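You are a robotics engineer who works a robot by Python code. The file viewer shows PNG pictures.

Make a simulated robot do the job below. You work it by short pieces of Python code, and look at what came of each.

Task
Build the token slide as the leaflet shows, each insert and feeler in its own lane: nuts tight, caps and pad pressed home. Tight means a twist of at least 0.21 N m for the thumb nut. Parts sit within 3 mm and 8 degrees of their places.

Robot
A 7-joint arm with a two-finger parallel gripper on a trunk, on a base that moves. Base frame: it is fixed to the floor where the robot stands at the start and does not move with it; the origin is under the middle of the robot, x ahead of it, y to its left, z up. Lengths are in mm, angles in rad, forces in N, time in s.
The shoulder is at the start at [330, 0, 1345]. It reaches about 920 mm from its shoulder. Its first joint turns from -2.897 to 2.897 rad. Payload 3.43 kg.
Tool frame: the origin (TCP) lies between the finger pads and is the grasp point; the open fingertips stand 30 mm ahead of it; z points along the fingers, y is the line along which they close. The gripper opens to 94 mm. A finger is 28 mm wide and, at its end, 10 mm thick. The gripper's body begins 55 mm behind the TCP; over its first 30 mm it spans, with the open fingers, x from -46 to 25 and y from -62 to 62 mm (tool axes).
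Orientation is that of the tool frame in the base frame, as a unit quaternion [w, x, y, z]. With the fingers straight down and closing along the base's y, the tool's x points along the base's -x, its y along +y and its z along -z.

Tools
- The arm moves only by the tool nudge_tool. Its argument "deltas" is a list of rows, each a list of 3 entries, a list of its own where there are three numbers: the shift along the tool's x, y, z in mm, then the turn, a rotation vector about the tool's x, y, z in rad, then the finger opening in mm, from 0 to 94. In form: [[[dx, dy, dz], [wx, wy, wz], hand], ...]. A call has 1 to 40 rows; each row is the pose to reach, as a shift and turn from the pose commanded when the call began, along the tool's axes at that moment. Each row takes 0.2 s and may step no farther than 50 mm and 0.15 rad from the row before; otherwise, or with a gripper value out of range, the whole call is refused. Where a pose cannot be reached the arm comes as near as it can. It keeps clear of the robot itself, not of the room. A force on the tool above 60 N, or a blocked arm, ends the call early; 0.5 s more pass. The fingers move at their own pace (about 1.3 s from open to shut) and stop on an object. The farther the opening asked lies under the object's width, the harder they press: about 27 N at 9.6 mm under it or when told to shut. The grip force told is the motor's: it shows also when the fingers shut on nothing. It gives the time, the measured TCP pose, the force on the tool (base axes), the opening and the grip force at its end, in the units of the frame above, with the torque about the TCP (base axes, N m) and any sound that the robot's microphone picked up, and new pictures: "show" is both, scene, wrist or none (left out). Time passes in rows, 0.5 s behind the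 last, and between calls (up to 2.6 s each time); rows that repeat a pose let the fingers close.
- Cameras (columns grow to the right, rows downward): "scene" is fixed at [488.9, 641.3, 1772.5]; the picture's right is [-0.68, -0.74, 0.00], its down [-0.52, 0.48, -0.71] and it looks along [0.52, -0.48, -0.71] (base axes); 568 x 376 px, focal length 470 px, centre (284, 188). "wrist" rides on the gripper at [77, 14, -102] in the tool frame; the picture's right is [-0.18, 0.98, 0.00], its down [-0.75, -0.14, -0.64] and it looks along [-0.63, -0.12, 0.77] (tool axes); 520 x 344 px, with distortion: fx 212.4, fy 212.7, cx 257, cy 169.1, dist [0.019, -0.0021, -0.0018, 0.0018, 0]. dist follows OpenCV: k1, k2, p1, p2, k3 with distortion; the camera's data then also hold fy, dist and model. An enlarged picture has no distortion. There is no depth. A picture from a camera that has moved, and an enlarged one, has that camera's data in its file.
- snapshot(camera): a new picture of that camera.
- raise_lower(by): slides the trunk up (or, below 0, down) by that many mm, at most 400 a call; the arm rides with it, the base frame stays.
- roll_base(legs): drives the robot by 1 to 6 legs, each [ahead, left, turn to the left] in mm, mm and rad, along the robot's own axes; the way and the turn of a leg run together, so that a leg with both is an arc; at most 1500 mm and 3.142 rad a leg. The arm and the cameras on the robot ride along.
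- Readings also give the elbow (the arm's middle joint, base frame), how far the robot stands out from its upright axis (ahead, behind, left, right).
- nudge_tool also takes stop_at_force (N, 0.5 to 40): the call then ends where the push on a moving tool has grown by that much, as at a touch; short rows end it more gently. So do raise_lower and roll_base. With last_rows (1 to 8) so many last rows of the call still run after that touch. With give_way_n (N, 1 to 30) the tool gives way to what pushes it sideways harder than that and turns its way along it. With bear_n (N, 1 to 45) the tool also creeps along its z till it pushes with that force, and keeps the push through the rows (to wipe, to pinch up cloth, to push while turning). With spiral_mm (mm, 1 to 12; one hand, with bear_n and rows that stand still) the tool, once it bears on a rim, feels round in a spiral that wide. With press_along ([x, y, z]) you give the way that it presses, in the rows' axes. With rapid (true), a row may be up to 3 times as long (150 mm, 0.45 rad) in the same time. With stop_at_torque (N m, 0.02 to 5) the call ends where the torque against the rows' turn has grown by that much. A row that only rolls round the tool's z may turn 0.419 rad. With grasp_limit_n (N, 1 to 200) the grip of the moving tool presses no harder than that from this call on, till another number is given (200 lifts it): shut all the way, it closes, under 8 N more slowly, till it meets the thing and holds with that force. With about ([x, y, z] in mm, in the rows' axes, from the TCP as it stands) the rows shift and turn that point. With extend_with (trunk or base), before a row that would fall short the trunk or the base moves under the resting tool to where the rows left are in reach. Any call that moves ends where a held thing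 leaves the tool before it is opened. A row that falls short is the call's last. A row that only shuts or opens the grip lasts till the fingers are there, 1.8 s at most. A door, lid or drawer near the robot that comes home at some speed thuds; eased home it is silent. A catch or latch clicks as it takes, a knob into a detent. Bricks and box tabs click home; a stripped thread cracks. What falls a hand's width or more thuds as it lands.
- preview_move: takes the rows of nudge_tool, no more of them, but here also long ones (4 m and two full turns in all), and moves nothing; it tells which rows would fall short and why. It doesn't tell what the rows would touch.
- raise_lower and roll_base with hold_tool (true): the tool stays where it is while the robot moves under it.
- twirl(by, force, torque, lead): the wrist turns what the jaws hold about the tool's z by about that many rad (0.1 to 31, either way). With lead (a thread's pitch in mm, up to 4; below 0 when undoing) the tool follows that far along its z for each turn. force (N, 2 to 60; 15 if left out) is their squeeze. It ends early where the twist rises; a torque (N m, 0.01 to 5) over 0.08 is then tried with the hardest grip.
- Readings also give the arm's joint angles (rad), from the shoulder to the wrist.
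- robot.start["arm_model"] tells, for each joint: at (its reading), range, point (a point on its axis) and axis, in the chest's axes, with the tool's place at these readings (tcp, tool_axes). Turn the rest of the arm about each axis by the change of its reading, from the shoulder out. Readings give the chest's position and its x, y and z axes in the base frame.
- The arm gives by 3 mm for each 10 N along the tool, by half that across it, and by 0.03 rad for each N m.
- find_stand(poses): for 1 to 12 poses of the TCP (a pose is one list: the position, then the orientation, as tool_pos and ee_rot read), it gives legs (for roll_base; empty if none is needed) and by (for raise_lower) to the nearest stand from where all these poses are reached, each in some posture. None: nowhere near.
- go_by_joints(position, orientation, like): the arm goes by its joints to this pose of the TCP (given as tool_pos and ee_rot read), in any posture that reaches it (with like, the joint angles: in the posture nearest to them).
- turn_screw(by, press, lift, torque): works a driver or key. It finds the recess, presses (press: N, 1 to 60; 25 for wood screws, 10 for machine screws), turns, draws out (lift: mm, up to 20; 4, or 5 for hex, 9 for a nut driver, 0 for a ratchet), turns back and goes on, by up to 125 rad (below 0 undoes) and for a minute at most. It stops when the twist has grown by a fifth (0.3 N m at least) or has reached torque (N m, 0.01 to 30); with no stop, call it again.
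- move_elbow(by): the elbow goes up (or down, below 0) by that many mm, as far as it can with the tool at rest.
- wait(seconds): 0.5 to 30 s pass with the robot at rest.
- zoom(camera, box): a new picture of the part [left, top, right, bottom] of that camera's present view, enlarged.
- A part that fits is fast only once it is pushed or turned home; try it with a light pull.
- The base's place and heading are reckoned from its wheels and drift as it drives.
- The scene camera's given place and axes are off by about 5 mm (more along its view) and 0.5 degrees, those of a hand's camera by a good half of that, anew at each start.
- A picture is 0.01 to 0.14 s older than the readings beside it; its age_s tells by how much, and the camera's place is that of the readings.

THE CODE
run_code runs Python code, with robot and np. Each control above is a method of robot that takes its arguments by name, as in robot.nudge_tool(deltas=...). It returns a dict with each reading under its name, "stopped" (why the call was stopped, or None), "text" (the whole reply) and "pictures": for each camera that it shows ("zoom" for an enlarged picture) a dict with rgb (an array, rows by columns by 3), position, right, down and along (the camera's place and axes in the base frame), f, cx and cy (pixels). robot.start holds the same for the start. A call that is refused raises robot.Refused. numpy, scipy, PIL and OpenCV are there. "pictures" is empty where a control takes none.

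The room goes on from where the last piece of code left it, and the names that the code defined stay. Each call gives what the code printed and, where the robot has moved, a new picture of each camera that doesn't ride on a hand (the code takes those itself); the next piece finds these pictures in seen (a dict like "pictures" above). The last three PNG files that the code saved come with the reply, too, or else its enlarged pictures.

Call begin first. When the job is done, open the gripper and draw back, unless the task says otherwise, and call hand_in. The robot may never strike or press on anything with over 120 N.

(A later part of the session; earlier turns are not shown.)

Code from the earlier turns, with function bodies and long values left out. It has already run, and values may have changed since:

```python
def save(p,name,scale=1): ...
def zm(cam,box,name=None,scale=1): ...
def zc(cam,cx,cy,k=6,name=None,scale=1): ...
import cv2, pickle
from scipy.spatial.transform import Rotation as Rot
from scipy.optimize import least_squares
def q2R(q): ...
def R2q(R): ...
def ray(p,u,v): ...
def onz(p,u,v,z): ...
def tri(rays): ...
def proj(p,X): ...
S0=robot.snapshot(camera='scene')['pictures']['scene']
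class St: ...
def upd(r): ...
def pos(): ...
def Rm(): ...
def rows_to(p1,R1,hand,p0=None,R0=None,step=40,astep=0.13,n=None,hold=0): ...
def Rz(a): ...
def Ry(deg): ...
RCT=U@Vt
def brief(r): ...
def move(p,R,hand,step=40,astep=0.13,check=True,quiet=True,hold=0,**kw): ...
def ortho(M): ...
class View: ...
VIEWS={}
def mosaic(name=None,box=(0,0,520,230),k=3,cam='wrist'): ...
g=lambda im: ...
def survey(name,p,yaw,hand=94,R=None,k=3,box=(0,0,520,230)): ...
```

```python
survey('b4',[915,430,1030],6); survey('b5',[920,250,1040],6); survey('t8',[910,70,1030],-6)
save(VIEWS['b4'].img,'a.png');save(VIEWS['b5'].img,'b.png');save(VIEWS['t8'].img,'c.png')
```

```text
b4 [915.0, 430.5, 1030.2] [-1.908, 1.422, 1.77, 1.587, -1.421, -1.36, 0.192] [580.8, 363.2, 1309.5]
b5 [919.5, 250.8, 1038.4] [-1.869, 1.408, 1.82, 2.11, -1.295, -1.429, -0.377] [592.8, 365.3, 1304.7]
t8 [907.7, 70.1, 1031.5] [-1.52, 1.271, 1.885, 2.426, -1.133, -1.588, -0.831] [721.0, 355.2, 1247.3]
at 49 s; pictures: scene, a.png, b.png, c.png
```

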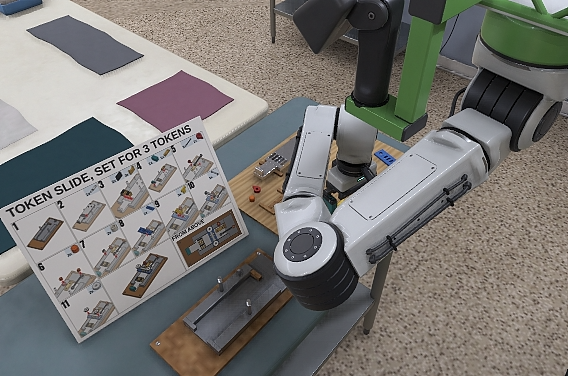

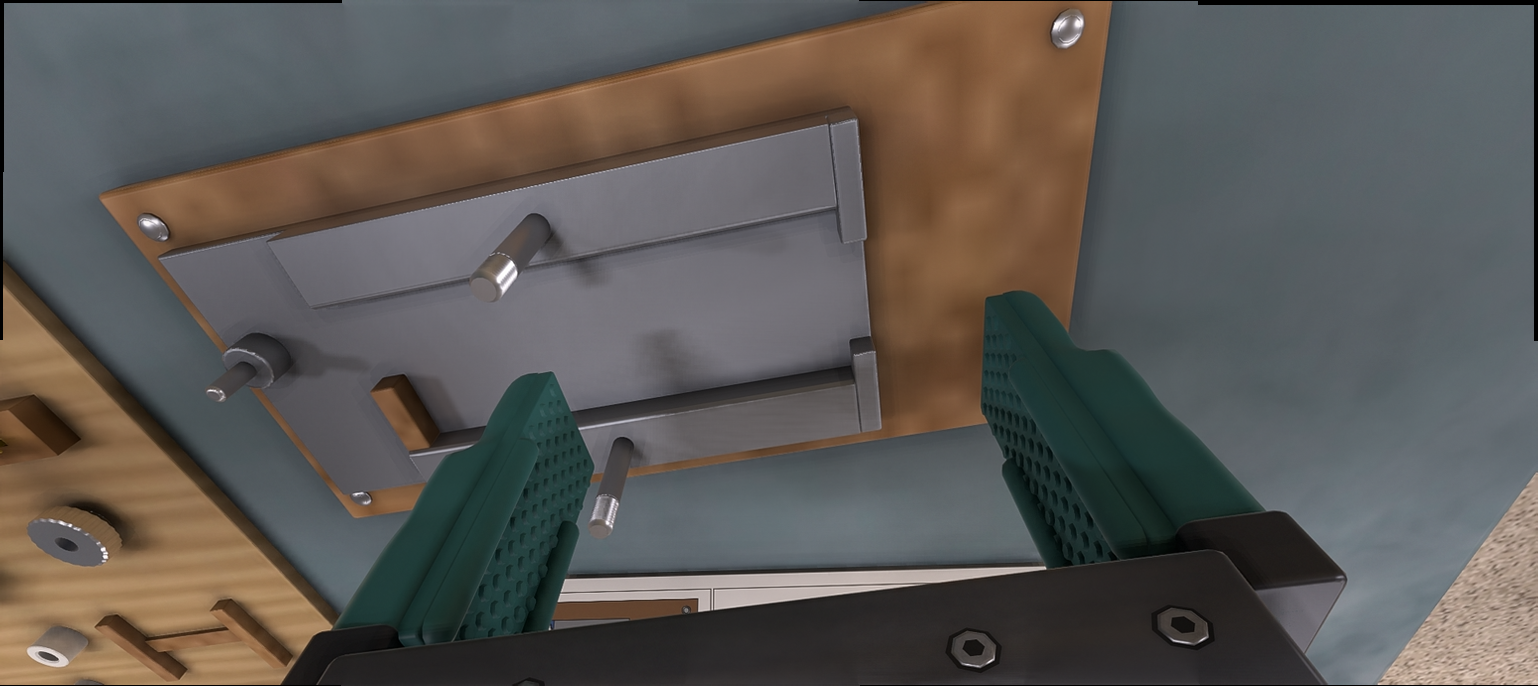

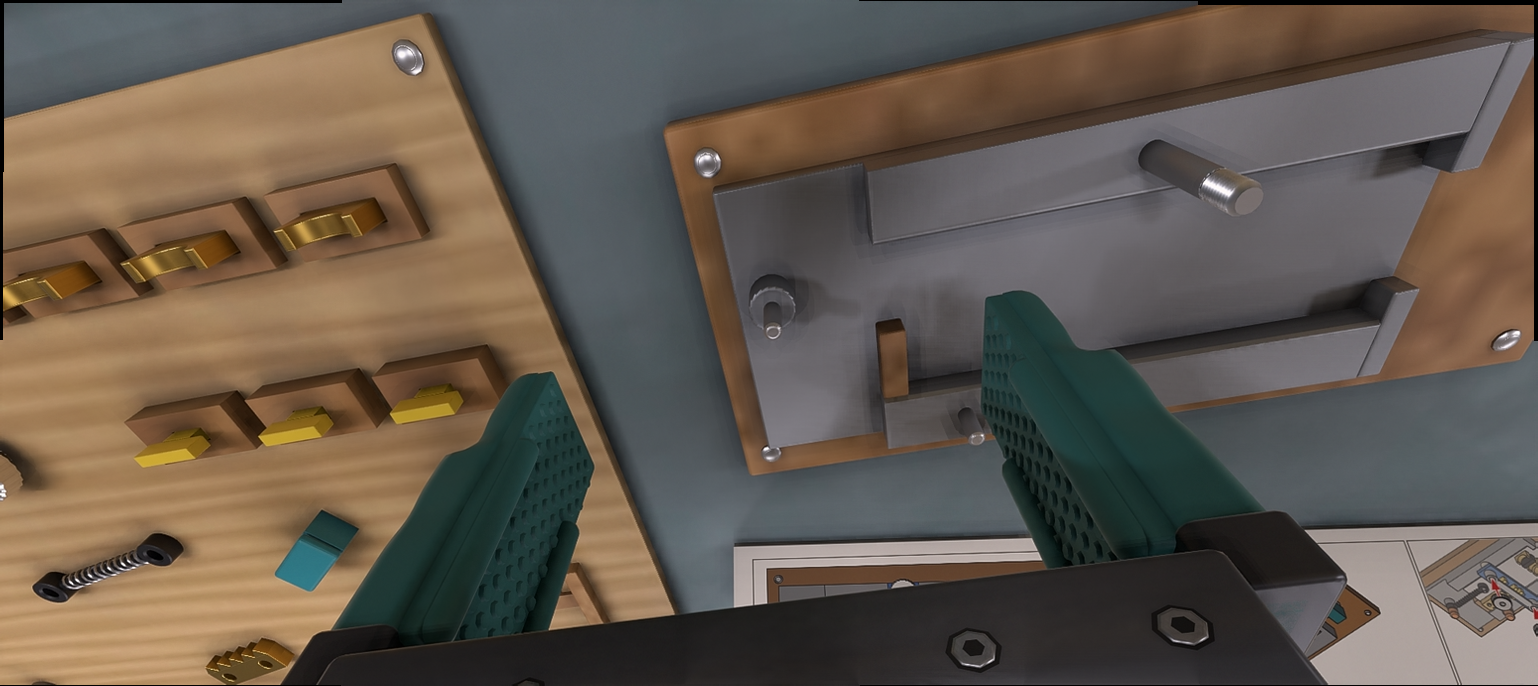

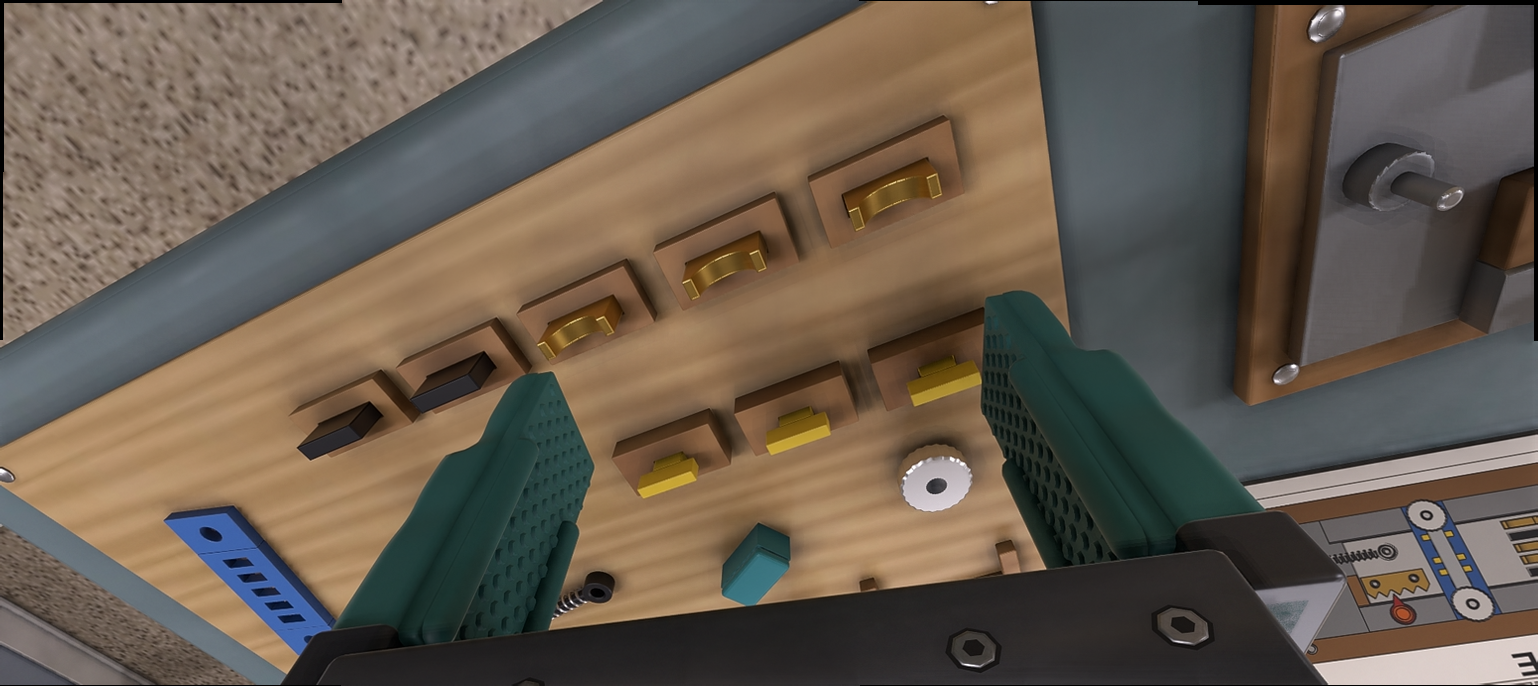

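```python
save(VIEWS['t7'].img,'a.png')
```

```text
at 49 s; pictures: a.png
```

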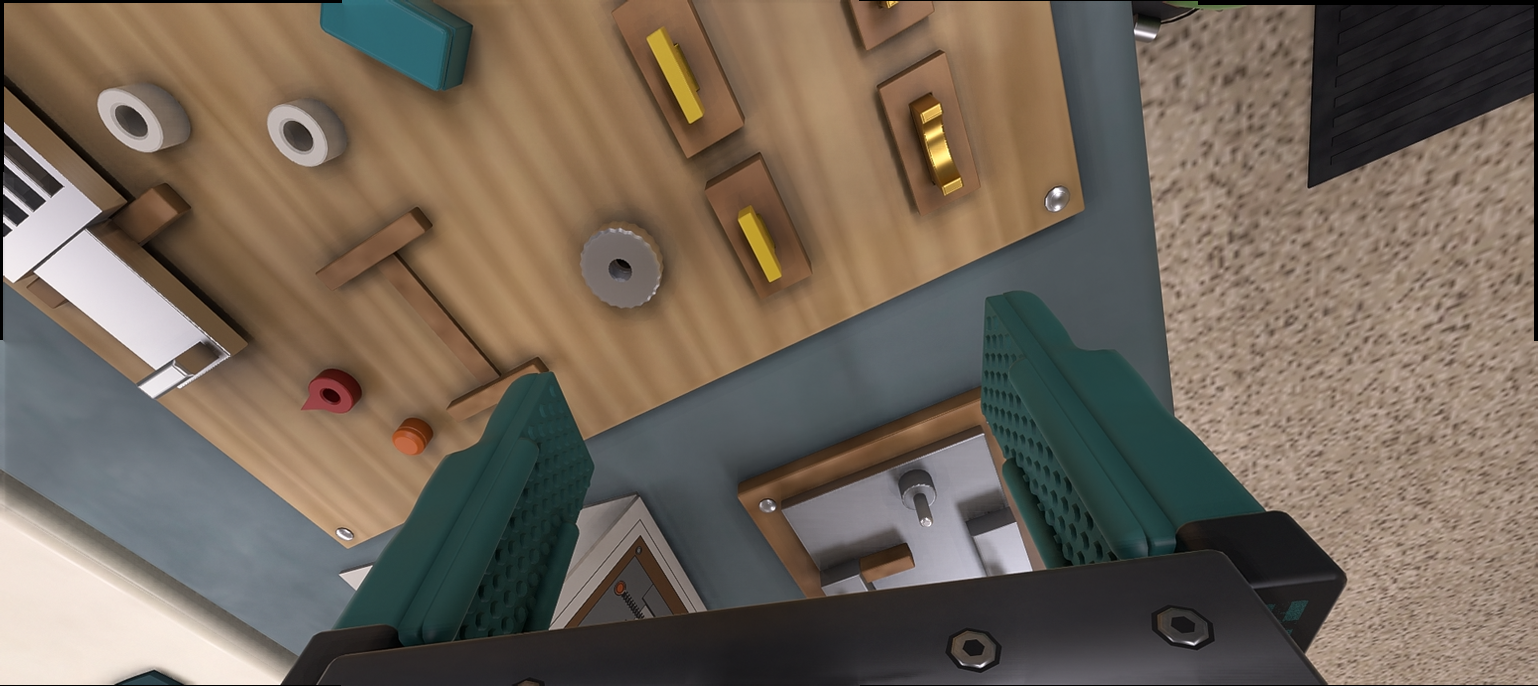

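```python
OBS={
't0':dict(nut2=(402,57),nut1=(1106,19),eA=(600,215),eB=(443,303),sp2=(870,310),sp1=(827,420),RA=(675,419),RB=(621,446),cap2=(299,415),barA=(376,515),blF=(183,280),blN=(24,24),pS=(623,571),pR=(610,609),pF=(663,598),shN=(872,477),shF=(891,558)),
't1':dict(nut1=(1119,343),nut2=(549,366),eA=(694,456),sp2=(917,521),RA=(744,590),blN=(239,337),blF=(338,498),BS2=(1513,241),k1=(436,198.5),k2=(599,140),f3=(835,299),f2=(1004,254),f1=(1192,200)),
't2':dict(cap2=(263,98),sp1=(1112,92),pawl=(1476,98),RA=(862,98),RB=(771,158),barA=(385,290),barB=(590,436),pS=(758,376),pR=(726,447),pF=(806,427),rrN=(663,346),rrF=(718,471),shN=(1164,201)),
't3':dict(nut2=(477,161),eA=(680,149),eB=(639,338),sp1=(1031,146),RA=(875,282),RB=(849,348),cap2=(620,509),barA=(715,551),barB=(863,551),blN=(331,355),pS=(934,466),pR=(951,513),pF=(993,469),rrN=(866,482),rrF=(955,522),shN=(1133,162),shF=(1235,239),TS2=(186,398),k1=(252,58)),
't4':dict(nut1=(336,38),sp2=(661,209),sp1=(800,233),RA=(811,386),RB=(846,431),eA=(633,436),eB=(724,532),pS=(987,459),shN=(873,168),shF=(1039,96),rrN=(961,496)),
't5':dict(sp1=(514,28),sp2=(489,183),RA=(723,64),RB=(807,26),eA=(742,310),eB=(916,259),cap2=(1176,159),nut2=(831,428),nut1=(370,375),blF=(1125,318),BS2=(105,382),BS1=(256,554),post=(136,545),cap1=(105,14)),
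't6':dict(barB=(314,152),eB=(780,89),eA=(890,267),nut2=(1033,98),RB=(641,297),RA=(692,349),sp1=(728,478),sp2=(833,485),nut1=(1012,551),pR=(392,318),pF=(449,381),pS=(479,339),rrF=(356,303),rrN=(468,239),shN=(684,526),shF=(597,559),TS1=(1313,506),k2=(1267,168)),
't7':dict(sp1=(130,120),sp2=(297,135),nut1=(620,268),pawl=(330,395),cap1=(408,441),TS1=(1057,199),BS2=(767,506),post=(926,521),shN=(108,213),f2=(675,78),f1=(761,246)),
't8':dict(nut1=(936,485),eA=(597,592),blN=(210,534),BS1=(1326,23),BS2=(1286,374),post=(1452,198),TS2=(4,475),k1=(329,442),k2=(446,392),f3=(667,484),f2=(800,439)),
'b1':dict(BS2=(561,160),post=(789,124),ppin=(711,395),stA=(770,557),stB=(997,490),nri=(873,212),nro=(944,184),fro=(649,311),fri=(707,289)),
'b2':dict(BS1=(391,204),TS1=(109,173),BS3=(1319,196),post=(471,352),ppin=(721,416),stA=(876,411),stB=(776,128),nri=(549,247),nro=(505,181),fro=(667,440),fri=(640,396),nut1=(328,554),fso=(1150,266),fsif=(1148,167),fsir=(1119,177)),
'b3':dict(BS1=(730,592),BS2=(948,530),ppin=(880,466),stA=(847,397),stB=(608,481),nri=(742,540),nro=(700,553),fro=(919,489),fri=(867,501),nso=(439,154),nsif=(528,105),nsir=(542,132),fsif=(645,43),fsir=(658,74)),
'b4':dict(BS1=(153,227),BS2=(361,498),post=(215,395),stA=(600,528),stB=(485,289),nri=(312,308),nro=(267,241),nut1=(66,544),sp2=(45,655),nso=(857,119),nsif=(866,239),nsir=(842,243),fsif=(875,349),fsir=(852,353),fso=(881,429),fri=(409,455)),
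'b5':dict(TS1=(408,57),BS1=(707,162),BS2=(770,453),BS3=(1506,340),post=(772,331),ppin=(976,438),stB=(1247,198),nri=(873,243),nro=(867,172),fro=(889,448),fri=(885,402),eA=(154,552),eB=(50,590),fso=(1380,374),fsif=(1419,288),fsir=(1394,293)),
}
def vray(v,u,w):
    d=v.R@np.array([(u-v.cx)/v.F,(w-v.cy)/v.F,1]); return v.p,d/np.linalg.norm(d)
def vz(v,u,w,z):
    o,d=vray(v,u,w); return o+d*(z-o[2])/d[2]
def vproj(v,X,R=None,p=None):
    R=v.R if R is None else R; p=v.p if p is None else p
    Y=(np.atleast_2d(X)-p)@R
    return np.c_[v.cx+v.F*Y[:,0]/Y[:,2],v.cy+v.F*Y[:,1]/Y[:,2]]
names=sorted({k for o in OBS.values() for k in o}); vn=list(OBS)
X0=np.array([tri([vray(VIEWS[n],*OBS[n][k]) for n in vn if k in OBS[n]])[0] for k in names])
E=lambda w: Rot.from_rotvec(w).as_matrix()
L=lambda R: Rot.from_matrix(R).as_rotvec()
# nominal mount from the readings
PC=np.array([q2R(VIEWS[n].r['ee_rot']).T@(VIEWS[n].p0-VIEWS[n].r['tool_pos']) for n in vn]); print(PC.mean(0),PC.std(0))
RC=np.array([L(RCT.T@q2R(VIEWS[n].r['ee_rot']).T@VIEWS[n].R0) for n in vn]); print(RC.mean(0)*1e3,RC.std(0)*1e3)
def res(x,full=False):
    he=x[:7]; D=x[7:7+6*len(vn)].reshape(-1,6); X=x[7+6*len(vn):].reshape(-1,3); out=[]; rp=[]
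    for i,n in enumerate(vn):
        v=VIEWS[n]; R=v.R0@E(D[i,3:])@E(he[3:6]); p=v.p0+D[i,:3]+v.R0@he[:3]
        ks=list(OBS[n]); uv=vproj(v,X[[names.index(k) for k in ks]],R,p); uv=(uv-[v.cx,v.cy])*(1+he[6])+[v.cx,v.cy]
        e=uv-np.array([OBS[n][k] for k in ks]); rp.append(e); out+=[e.ravel()/0.8,D[i,:3]/0.7,D[i,3:]/0.002]
        if full: v.R=R; v.p=p
    out+=[he[:3]/3,he[3:6]/0.005,[he[6]/0.0001]]
    return rp if full else np.concatenate(out)
sol=least_squares(res,np.r_[np.zeros(7+6*len(vn)),X0.ravel()],loss='soft_l1',f_scale=2)
x=sol.x; rp=res(x,True); print('he',x[:3],x[3:7]*1e3,'rms',np.sqrt(np.mean(np.concatenate(rp)**2)))
D=x[7:7+6*len(vn)].reshape(-1,6)
for n,d,e in zip(vn,D,rp): print(n,d[:3],d[3:]*1e3,np.abs(e).max().round(1),list(OBS[n])[np.abs(e).max(1).argmax()])
PT=dict(zip(names,x[7+6*len(vn):].reshape(-1,3)))
for k in names: print(k,PT[k].round(1),end='; ')
```

```text
[  77.298   13.674 -102.818] [1.232 1.38  0.832]
[-1.761 -1.563  1.925] [1.386 1.696 1.443]
he [-2.623  2.896  2.335] [-0.168  3.949 -1.559 -0.008] rms 0.716487619895421
t0 [-0.308  0.244 -0.283] [ 0.224 -0.5    0.061] 1.8 pS
t1 [-0.528  0.448  0.411] [-1.745 -0.974  0.147] 1.3 f2
t2 [ 0.013 -0.209  0.572] [-0.339  0.575  1.915] 1.8 rrN
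t3 [ 0.224 -0.748  0.236] [0.246 0.167 0.542] 2.2 rrF
t4 [ 0.178  0.412 -0.744] [ 0.367  0.339 -1.814] 2.3 shN
t5 [-0.873  0.063 -0.481] [-2.029 -1.938 -0.571] 1.3 sp2
t6 [ 0.63  -0.371  0.342] [ 1.401 -0.828 -1.194] 3.5 rrN
t7 [-0.239  0.786  0.135] [-0.911  0.195  0.703] 6.1 shN
t8 [ 0.425 -0.491  0.35 ] [ 0.744 -0.514  0.578] 0.9 k2
b1 [ 0.276 -0.873  0.133] [ 0.957 -1.188 -0.612] 1.5 nri
b2 [-1.11   0.747  0.091] [2.013 0.916 0.587] 1.8 stA
b3 [ 0.234 -0.092 -0.858] [-0.027  2.305 -0.168] 1.8 fro
b4 [-0.135 -0.336 -0.219] [-1.157  3.332  0.089] 1.8 sp2
b5 [1.135 0.395 0.153] [ 0.13  -0.487 -0.522] 1.9 fri
BS1 [891.  232.1 915.4]; BS2 [1006.4  244.7  915.7]; BS3 [975.7 529.9 915.5]; RA [1129.2  -56.   919.4]; RB [1139.3  -84.2  919.3]; TS1 [857.  147.1 911.6]; TS2 [ 903.5 -281.8  911.2]; barA [1153.1 -215.2  925.2]; barB [1222.1 -171.7  921.4]; blF [1034.6 -228.4  916.1]; blN [ 955.3 -217.2  915.5]; cap1 [1144.8  145.8  921.5]; cap2 [1098.1 -223.8  917.3]; eA [1040.8  -59.8  918.1]; eB [1062.1 -132.   917.9]; f1 [961.1 115.4 941. ]; f2 [968.4  62.3 936.8]; f3 [973.2   7.4 937.6]; fri [972.  290.4 935.7]; fro [993.4 292.3 935.7]; fsif [942.8 465.  934.7]; fsir [943.7 457.4 934.6]; fso [974.2 468.2 935.8]; k1 [ 920.3 -108.9  934.1]; k2 [914.5 -54.7 933.2]; nri [914.3 283.2 934. ]; nro [893.  280.8 934.6]; nsif [905.8 460.8 934.9]; nsir [906.4 453.7 935. ]; nso [874.2 457.2 934.3]; nut1 [1014.6  109.6  925.4]; nut2 [ 984.5 -101.4  925.4]; pF [1222.5  -86.4  940. ]; pR [1225.7 -116.4  939.8]; pS [1197.1  -98.9  943.7]; pawl [1161.5  115.   919.6]; post [933.4 249.7 951.4]; ppin [979.9 320.4 951.4]; rrF [1242.3 -124.2  929.4]; rrN [1186.2 -129.8  930.6]; shF [1224.8   33.7  929.9]; shN [1170.1   28.1  930.1]; sp1 [1140.    11.4  924.2]; sp2 [1093.    33.6  923.7]; stA [973.9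 372.1 981.8]; stB [894.7 363.4 982.4];
at 49 s; pictures: none, as the robot has not moved
```

```python
HE=x[:6].copy()
from scipy.ndimage import map_coordinates
def T(R=np.eye(3),p=(0,0,0)):
    M=np.eye(4); M[:3,:3]=R; M[:3,3]=p; return M
def Tz(x,y,z,deg): return T(Rz(np.radians(deg)),(x,y,z))
def ap(M,X): return np.asarray(X,float)@M[:3,:3].T+M[:3,3]
inv=np.linalg.inv
mid=(PT['stA']+PT['stB'])/2; d=PT['stA']-PT['stB']; yawA=np.degrees(np.arctan2(d[1],d[0]))-90
TA=Tz(mid[0],mid[1],935,yawA); print(mid,yawA,np.linalg.norm(d))
for k in 'BS1 BS2 BS3 fri fro fsif fsir fso nri nro nsif nsir nso post ppin stA stB'.split(): print(k,ap(inv(TA),PT[k]).round(1))
d=(PT['rrN']+PT['rrF']-PT['shN']-PT['shF']); c=(PT['shN']+PT['shF'])/2
TS=Tz(c[0],c[1],930,np.degrees(np.arctan2(d[1],d[0]))); print(c,np.degrees(np.arctan2(d[1],d[0])))
for k in 'rrN rrF shN shF pF pR pS'.split(): print(k,ap(inv(TS),PT[k]).round(1))
for k,uv in [('TS1',(337,269)),('BS1',(298,282)),('BS2',(258,252))]: print(k,proj(S0,PT[k]),uv)
print('leaflet',tri([vray(VIEWS['b1'],361,140),vray(VIEWS['t1'],1353,394),vray(VIEWS['t0'],1392,133),vray(VIEWS['b2'],600,557)]))
def crop(v,X,half=100,scale=3,hw=None):
    u,w=vproj(v,X)[0]; hw=hw or half
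    A=np.array([[scale,0,-scale*(u-hw)],[0,scale,-scale*(w-half)]],float)
    return cv2.warpAffine(v.img,A,(int(2*hw*scale),int(2*half*scale)),flags=cv2.INTER_CUBIC)
V=VIEWS
save(np.vstack([np.hstack([crop(V['b5'],PT['stB']-[0,0,20],70),crop(V['t8'],PT['post']-[0,0,10],70),crop(V['b2'],PT['fsir'],70)]),np.hstack([crop(V['b1'],PT['fri'],70),crop(V['b4'],PT['nso'],70),crop(V['b5'],PT['nro'],70)])]),'a.png')
```

```text
[934.301 367.722 982.068] -83.73891932034668 79.76007651848755
BS1 [130.1 -57.9 -19.6]
BS2 [130.2  58.2 -19.3]
BS3 [-156.7   58.8  -19.5]
fri [81.  29.1  0.7]
fro [81.4 50.6  0.7]
fsif [-95.8  19.1  -0.3]
fsir [-88.1  19.1  -0.4]
fso [-95.5  50.7   0.8]
nri [ 81.8 -29.1  -1. ]
nro [ 81.9 -50.5  -0.4]
nsif [-95.7 -18.1  -0.1]
nsir [-88.5 -18.3  -0. ]
nso [-95.5 -49.9  -0.7]
post [117.2 -13.8  16.4]
ppin [52.  40.2 16.4]
stA [ 0.  39.9 46.8]
stB [  0.  -39.9  47.4]
[1197.419   30.889  930.002] -83.92101059408506
rrN [158.6 -28.2   0.6]
rrF [159.   28.2  -0.6]
shN [ -0.1 -27.5   0.1]
shF [ 0.1 27.5 -0.1]
pF [119.3  12.5  10. ]
pR [149.4  12.6   9.8]
pS [129.1 -14.1  13.7]
TS1 [[336.578 269.297]] (337, 269)
BS1 [[298.053 280.773]] (298, 282)
BS2 [[258.834 252.03 ]] (258, 252)
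leaflet (array([1069.036,  221.721,  907.283]), [np.float64(0.2538647501446988), np.float64(0.4531773863669872), np.float64(0.4293046847953795), np.float64(0.106189394441251)])
at 49 s; pictures: a.png
```

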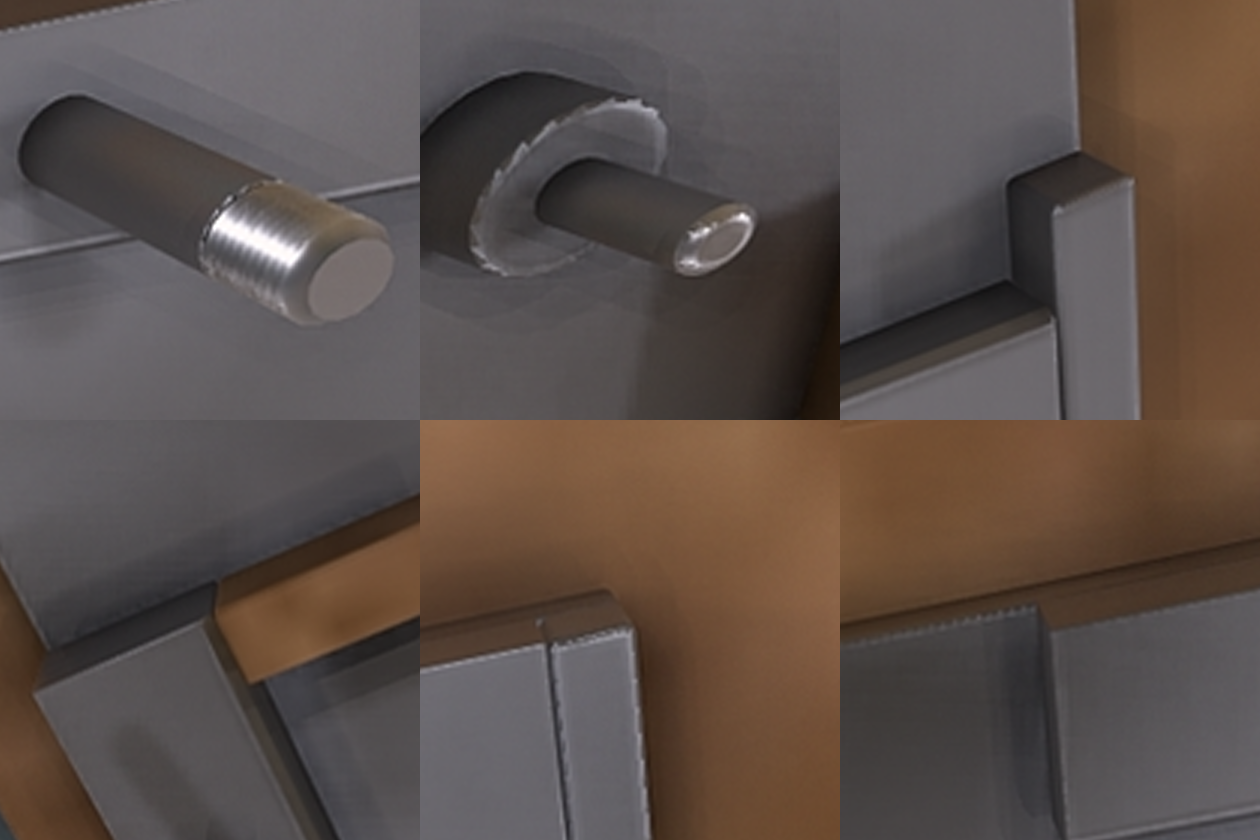

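```python
def gmask(v):
    if getattr(v,'mask',None) is not None: return v.mask
    im=cv2.GaussianBlur(v.img,(0,0),1.2).astype(np.float32); R_,G_,B_=im[...,0],im[...,1],im[...,2]
    m=np.zeros(R_.shape,np.uint8)
    if v.cam=='wrist':
        m=((G_>1.35*R_+2)&(G_>B_*0.985)&(G_>12)).astype(np.uint8)
        m=cv2.morphologyEx(m,cv2.MORPH_OPEN,np.ones((3,3),np.uint8)); k=int(v.F/637*9)|1
        m=cv2.morphologyEx(m,cv2.MORPH_CLOSE,np.ones((k,k),np.uint8))
        v0=VIEWS['t0']; P=np.array([(270,700),(310,622),(400,618),(1040,556),(1178,515),(1278,502),(1355,575),(1400,1100),(200,1100)],float)
        P=(P-[v0.cx,v0.cy])*v.F/v0.F+[v.cx,v.cy]; cv2.fillPoly(m,[P.astype(np.int32)],1)
    m|=(~v.valid).astype(np.uint8); m[:2]=1;m[-2:]=1;m[:,:2]=1;m[:,-2:]=1
    v.mask=cv2.dilate(m,np.ones((7,7),np.uint8))>0; return v.mask
def prim_edges(prims,c):
    """list of ('l',P,Q) or ('c',centre,r); c = camera centre in the part's frame"""
    out=[]
    for p in prims:
        k=p[0]
        if k in('box','boxt'):
            _,x0,x1,y0,y1,z0,z1=p; P=[(x0,y0),(x1,y0),(x1,y1),(x0,y1)]
            for i in range(4):
                a,b=P[i],P[(i+1)%4]; out.append(('l',(*a,z1),(*b,z1)))
                if k=='box': out+=[('l',(*a,z0),(*b,z0)),('l',(*a,z0),(*a,z1))]
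        elif k in('cyl','cyls'):
            _,cx,cy,r,z0,z1=p; dx,dy=c[0]-cx,c[1]-cy; D=np.hypot(dx,dy); a0=np.arctan2(dy,dx); da=np.arccos(min(r/max(D,1e-6),1))
            for s in(1,-1):
                a=a0+s*da; q=(cx+r*np.cos(a),cy+r*np.sin(a)); out.append(('l',(*q,z0),(*q,z1)))
            if k=='cyl': out+=[('c',(cx,cy,z1),r),('c',(cx,cy,z0),r)]
        elif k=='line': out.append(('l',p[1],p[2]))
        elif k=='circ': out.append(('c',p[1:4],p[4]))
        elif k=='poly':
            P=p[1]
            for i in range(len(P)): out.append(('l',P[i],P[(i+1)%len(P)]))
    return out
def sample(edges,counts=None,ds=1.0):
    X=[];Tn=[];cs=[];ids=[]
    for i,e in enumerate(edges):
        if e[0]=='l':
            P,Q=np.array(e[1],float),np.array(e[2],float); Ln=np.linalg.norm(Q-P)
            n=counts[i] if counts else int(np.clip(Ln/ds,2,60)); m=min(0.7/max(Ln,1e-6),0.25); t=np.linspace(m,1-m,n)[:,None]
            X.append(P+(Q-P)*t); Tn.append(np.tile((Q-P)/max(Ln,1e-9),(n,1)))
        else:
            n=counts[i] if counts else int(np.clip(6.28*e[2]/ds,20,80)); a=np.arange(n)*2*np.pi/n
            X.append(np.array(e[1])+e[2]*np.c_[np.cos(a),np.sin(a),0*a]); Tn.append(np.c_[-np.sin(a),np.cos(a),0*a])
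        cs.append(n); ids+=[i]*n
    return np.vstack(X),np.vstack(Tn),cs,np.array(ids)
def hidden(X,c,prims,eps=0.25):
    d=c-X; Ln=np.linalg.norm(d,axis=1); d=d/Ln[:,None]; h=np.zeros(len(X),bool); d=np.where(np.abs(d)<1e-9,1e-9,d)
    for p in prims:
        if p[0] in('box','boxt','obox'):
            lo=np.array(p[1:7:2])+eps; hi=np.array(p[2:7:2])-eps; t1=(lo-X)/d; t2=(hi-X)/d
            a=np.minimum(t1,t2).max(1); b=np.maximum(t1,t2).min(1); h|=(b>np.maximum(a,0))&(a<Ln)
        elif p[0] in('cyl','cyls','ocyl'):
            _,cx,cy,r,z0,z1=p; r=r-eps; o=X[:,:2]-[cx,cy]; A=(d[:,:2]**2).sum(1); B=(o*d[:,:2]).sum(1); C=(o**2).sum(1)-r*r; D=B*B-A*C; s=np.sqrt(np.maximum(D,0))
            t1=(z0+eps-X[:,2])/d[:,2]; t2=(z1-eps-X[:,2])/d[:,2]
            a=np.maximum((-B-s)/A,np.minimum(t1,t2)); b=np.minimum((-B+s)/A,np.maximum(t1,t2)); h|=(D>0)&(b>np.maximum(a,0))&(a<Ln)
    return h
class Part:
    def __init__(s,name,fn,dims,M): s.name=name;s.fn=fn;s.d=dict(dims);s.M=M.copy()
    def prims(s,d=None):
        o=St(); o.__dict__.update(s.d if d is None else d); return s.fn(o)
def visible(v,part,occ=(),ds=1.0):
    c=ap(inv(part.M),v.p); pr=part.prims(); X,Tn,cs,ids=sample(prim_edges(pr,c),ds=ds); Xw=ap(part.M,X)
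    ok=~hidden(X,c,pr)
    for o in occ:
        if o is not part: Mi=inv(o.M); ok&=~hidden(ap(Mi,Xw),ap(Mi,v.p),o.prims())
    ok&=((Xw-v.p)@v.R[:,2]>20)
    uv=vproj(v,Xw); t=vproj(v,Xw+0.05*Tn@part.M[:3,:3].T)-uv; tl=np.linalg.norm(t,axis=1); t/=tl[:,None]+1e-12
    m=gmask(v); H,W=m.shape; ok&=(uv[:,0]>1)&(uv[:,0]<W-2)&(uv[:,1]>1)&(uv[:,1]<H-2)
    ii=np.where(ok)[0]; ok[ii]=~m[uv[ii,1].round().astype(int),uv[ii,0].round().astype(int)]
    return uv,np.c_[-t[:,1],t[:,0]],ok,cs,ids,np.linalg.norm(Xw-v.p,axis=1)
def search(v,uv,nr,rad,thr=2.0):
    if getattr(v,'sm',None) is None: v.sm=cv2.GaussianBlur(np.sqrt(v.img.astype(np.float32))*16,(0,0),0.7)
    R_=int(np.ceil(rad*2))+2; s=np.arange(-R_,R_+1)*0.5; tg=np.c_[nr[:,1],-nr[:,0]]; prof=0
    for o in(-1.5,0,1.5):
        P=uv[:,None,:]+s[None,:,None]*nr[:,None,:]+o*tg[:,None,:]
        prof=prof+cv2.remap(v.sm,P[...,0].astype(np.float32),P[...,1].astype(np.float32),cv2.INTER_LINEAR)/3
    g=np.linalg.norm(prof[:,2:]-prof[:,:-2],axis=2)/np.sqrt(3); s=s[1:-1]
    pk=(g[:,1:-1]>=g[:,:-2])&(g[:,1:-1]>=g[:,2:]); sc=np.where(pk,np.sqrt(g[:,1:-1])*np.exp(-0.5*(s[1:-1]/(rad*0.7))**2),0)
    j=sc.argmax(1)+1; i=np.arange(len(uv)); a,b,c=g[i,j-1],g[i,j],g[i,j+1]
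    off=s[j]+0.5*np.clip(0.5*(a-c)/np.minimum(a-2*b+c,-1e-6),-1,1)
    return off,np.where((sc.max(1)>0)&(b>thr),np.minimum(b/8,1),0)
DOF={'x':0,'y':1,'z':2,'a':3,'b':4,'c':5}
def dT(d): return T(E(d[3:]),d[:3])
def fit(views,parts,pfree={},dfree={},vfree=False,occ=None,rads=(8,5,3,2,2),sig=(0.7,0.002),ds=1.0,verbose=True,w_img=0.3,dprior=3.0):
    """pfree: part name -> dofs (in the part's own axes); dfree: part name -> dims; vfree: refine the cameras"""
    occ=parts if occ is None else occ; d00={p.name:dict(p.d) for p in parts}
    for rad in rads:
        idx={};n=0
        for p in parts:
            for k in pfree.get(p.name,''): idx[(p.name,'p',k)]=n;n+=1
            for k in dfree.get(p.name,[]): idx[(p.name,'d',k)]=n;n+=1
        nv=n
        if vfree: n+=6*len(views)
        J=[];r=[];w=[];tag=[]
        for vi,v in enumerate(views):
            for p in parts:
                uv,nr,ok,cs,ids,dist=visible(v,p,occ,ds)
                if ok.sum()<3: continue
                uv,nr=uv[ok],nr[ok]; off,wt=search(v,uv,nr,rad*v.F/637)
                c=ap(inv(p.M),v.p); X=sample(prim_edges(p.prims(),c),cs)[0][ok]; Xw=ap(p.M,X); j=np.zeros((len(uv),n))
                f=lambda u2: ((u2-uv)*nr).sum(1)
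                for k in pfree.get(p.name,''):
                    e=np.zeros(6); e[DOF[k]]=1e-4; j[:,idx[(p.name,'p',k)]]=f(vproj(v,ap(p.M@dT(e),X)))/1e-4
                for k in dfree.get(p.name,[]):
                    d=dict(p.d); d[k]+=1e-3; j[:,idx[(p.name,'d',k)]]=f(vproj(v,ap(p.M,sample(prim_edges(p.prims(d),c),cs)[0][ok])))/1e-3
                if vfree:
                    for k in range(6):
                        e=np.zeros(6); e[k]=1e-4; j[:,nv+6*vi+k]=f(vproj(v,Xw,v.R@E(e[3:]),v.p+e[:3]))/1e-4
                sc=637/v.F; J.append(j*sc); r.append(off*sc); w.append(wt); tag+=[(vi,p.name)]*len(uv)
        J=np.vstack(J); r=np.concatenate(r); w=np.concatenate(w)
        Pw=np.zeros(n); P0=np.zeros(n)
        for (pn,kind,k),i in idx.items():
            if kind=='d': Pw[i]=1/dprior**2; P0[i]=d00[pn][k]-[p for p in parts if p.name==pn][0].d[k]
            else: Pw[i]=1/10**2 if k in'xyz' else 1/0.2**2
        if vfree:
            for vi,v in enumerate(views):
                Rp,pp=prior(v); s_=slice(nv+6*vi,nv+6*vi+6); Pw[s_]=[1/sig[0]**2]*3+[1/sig[1]**2]*3; P0[s_]=np.r_[pp-v.p,L(v.R.T@Rp)]
        dx=np.zeros(n)
        for it in range(8):
            e=r-J@dx; s_=max(rad*0.3,0.5) if it<4 else max(rad*0.2,0.5); ww=w*w_img/(1+(e/s_)**2)**1.5
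            Hs=J.T@(J*ww[:,None])+np.diag(Pw); dx=np.linalg.solve(Hs,J.T@(ww*r)+Pw*P0) if n else dx
        for p in parts:
            e=np.zeros(6)
            for k in pfree.get(p.name,''): e[DOF[k]]=dx[idx[(p.name,'p',k)]]
            p.M=p.M@dT(e)
            for k in dfree.get(p.name,[]): p.d[k]+=dx[idx[(p.name,'d',k)]]
        if vfree:
            for vi,v in enumerate(views): e=dx[nv+6*vi:nv+6*vi+6]; v.p=v.p+e[:3]; v.R=v.R@E(e[3:])
    e=r-J@dx; good=(w>0)&(np.abs(e)<1.0); sd=np.sqrt(np.diag(np.linalg.inv(Hs))) if n else []
    if verbose:
        print(f'fit: n={len(e)} inl={good.mean():.2f} rms={np.sqrt(np.mean(e[good]**2)):.2f}')
        for p in parts:
            if p.name in pfree or p.name in dfree: print('  ',p.name,pstr(p.M),{k:round(float(p.d[k]),2) for k in dfree.get(p.name,[])})
    return dict(sd=sd,inl=good.mean(),n=len(e))
def prior(v):
    return (v.R0@E(HE[3:]),v.p0+v.R0@HE[:3]) if v.cam=='wrist' else (v.R0,v.p0)
def pstr(M):
    y=np.degrees(np.arctan2(M[1,0],M[0,0])); return f'[{M[0,3]:.2f} {M[1,3]:.2f} {M[2,3]:.2f}] yaw {y:.2f} tilt {np.degrees(M[:2,2]).round(2)}'
def overlay(v,parts,X=None,half=100,hw=None,scale=2,occ=None,ds=1.0,col=(255,0,255)):
    if X is None: im=cv2.resize(v.img,None,fx=scale,fy=scale,interpolation=cv2.INTER_CUBIC); f=lambda uv:(uv+0.5)*scale-0.5
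    else:
        im=crop(v,X,half,scale,hw); u0=vproj(v,X)[0]-[hw or half,half]; f=lambda uv:(uv-u0)*scale
    im=im.copy()
    for p in parts:
        uv,nr,ok,*_=visible(v,p,parts if occ is None else occ,ds)
        for q in f(uv[ok]): cv2.circle(im,(int(q[0]*16),int(q[1]*16)),12,col,-1,cv2.LINE_AA,4)
    return im
def m_base(d):
    o=[('boxt',d.bx0,d.bx1,-d.by,d.by,d.zb-12,d.zb),('box',d.x0,d.x1,-d.w,d.w,d.zb,d.zf)]
    for s in(1,-1):
        lo,hi=sorted((s*d.wi,s*d.w)); o+=[('obox',d.xs,d.xr,lo,hi,d.zf,-1.0)]
        o+=[('poly',[(d.xs,s*d.wc,0),(d.xr,s*d.wc,0),(d.xr,s*d.w,0),(d.xs,s*d.w,0)]),('line',(d.xs,s*d.wi,d.zf),(d.xr,s*d.wi,d.zf)),('line',(d.xr,s*d.wi,d.zf),(d.xr,s*d.w,d.zf))]
        lo,hi=sorted((s*d.wc,s*d.w)); o+=[('obox',d.xs,d.xr,lo,hi,d.zf,0)]
        lo,hi=sorted((s*d.wn,s*d.w)); o+=[('box',d.x0,d.xs,lo,hi,d.zf,0)]
        o+=[('cyls',0,s*d.sy,d.sr,0,d.sh-1.5),('circ',0,s*d.sy,0,d.sr),('circ',0,s*d.sy,d.sh,d.srt)]
    o+=[('cyl',d.px,d.py,d.pr,0,d.ph),('cyl',d.qx,d.qy,d.pr,d.qz,d.qh),('cyl',d.qx,d.qy,d.qr,d.zf,d.qz),('box',d.kx0,d.kx1,d.ky0,d.wi,d.zf,d.kz)]
    return o
TA=Tz(934.3,367.7,935,-83.85)
base=Part('base',m_base,dict(bx0=-165,bx1=138,by=66,zb=-20.5,x0=-96,x1=126,w=50.5,zf=-12,wi=27.6,wc=29,xs=-88.3,xr=81.5,wn=18.5,sy=40,sr=4,sh=47,srt=2.8,px=52,py=40,pr=2.5,ph=16,qx=117.2,qy=-13.8,qz=0,qh=16,qr=7,kx0=74,kx1=82,ky0=3,kz=-2),TA)
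save(overlay(V['b5'],[base],scale=1),'a.png'); save(overlay(V['b3'],[base],scale=1),'b.png')
```

```text
at 49 s; pictures: a.png, b.png
```

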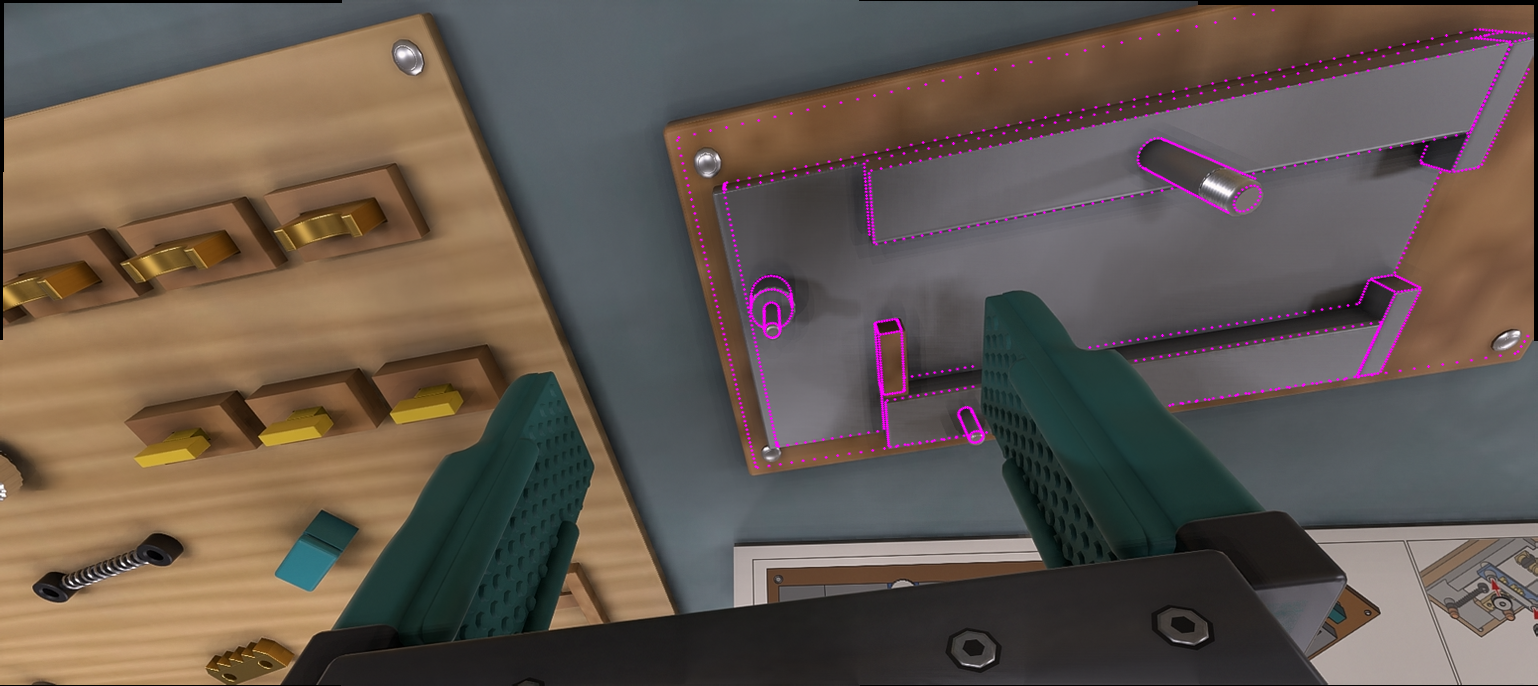

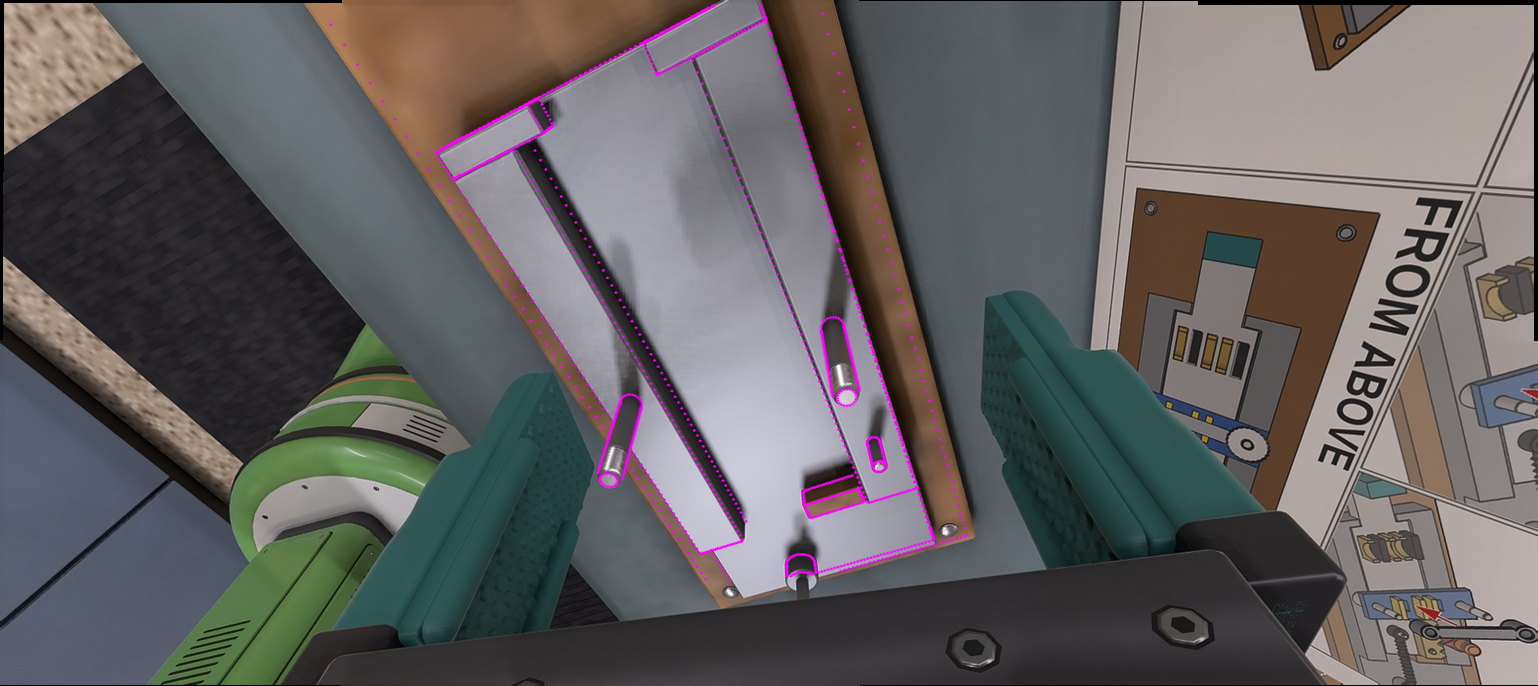

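```python
base.d.update(x1=129,bx1=141,by=69,bx0=-167)
bv=[V[n] for n in('b1','b2','b3','b4','b5','t7','t8','t5')]
fit(bv,[base],{'base':'xyzc'},{'base':list(base.d)},rads=(6,4,3))
fit(bv[:5],[base],{'base':'xyzc'},{'base':list(base.d)},vfree=True,rads=(3,3,2,2))
for v in bv[:5]:
    Rp,pp=prior(v); print(v.name,v.p-pp,L(Rp.T@v.R)*1e3)
save(overlay(V['b2'],[base],X=ap(base.M,[10,0,0]),half=250,hw=420,scale=1.8,ds=2),'a.png')
```

```text
fit: n=8898 inl=0.84 rms=0.45
   base [934.56 367.57 934.97] yaw -83.80 tilt [0. 0.] {'bx0': -168.14, 'bx1': 141.53, 'by': 69.74, 'zb': -20.69, 'x0': -95.95, 'x1': 129.04, 'w': 50.81, 'zf': -11.85, 'wi': 28.82, 'wc': 29.65, 'xs': -88.12, 'xr': 81.85, 'wn': 18.6, 'sy': 40.05, 'sr': 3.94, 'sh': 47.97, 'srt': 2.94, 'px': 51.88, 'py': 39.88, 'pr': 2.93, 'ph': 16.66, 'qx': 117.02, 'qy': -13.94, 'qz': -0.64, 'qh': 16.12, 'qr': 7.9, 'kx0': 72.7, 'kx1': 81.69, 'ky0': 2.38, 'kz': -1.38}
fit: n=7095 inl=0.89 rms=0.36
   base [934.24 367.56 935.65] yaw -83.81 tilt [0. 0.] {'bx0': -167.5, 'bx1': 141.24, 'by': 69.64, 'zb': -20.7, 'x0': -95.62, 'x1': 128.86, 'w': 50.74, 'zf': -11.86, 'wi': 28.74, 'wc': 29.62, 'xs': -87.77, 'xr': 81.76, 'wn': 18.58, 'sy': 39.91, 'sr': 3.92, 'sh': 47.78, 'srt': 2.94, 'px': 51.89, 'py': 39.89, 'pr': 2.91, 'ph': 16.53, 'qx': 116.78, 'qy': -13.94, 'qz': -0.7, 'qh': 16.1, 'qr': 7.9, 'kx0': 72.61, 'kx1': 81.63, 'ky0': 2.37, 'kz': -1.45}
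b1 [-0.104 -0.623  0.568] [ 1.126 -2.203  0.591]
b2 [-1.226  0.977  0.067] [ 1.464 -0.091  0.497]
b3 [ 0.373 -0.676 -0.45 ] [-0.127  0.556 -1.699]
b4 [ 0.028  0.096 -0.189] [ 0.075  0.908 -1.385]
b5 [0.93  0.226 0.004] [0.287 0.481 0.977]
at 49 s; pictures: a.png
```

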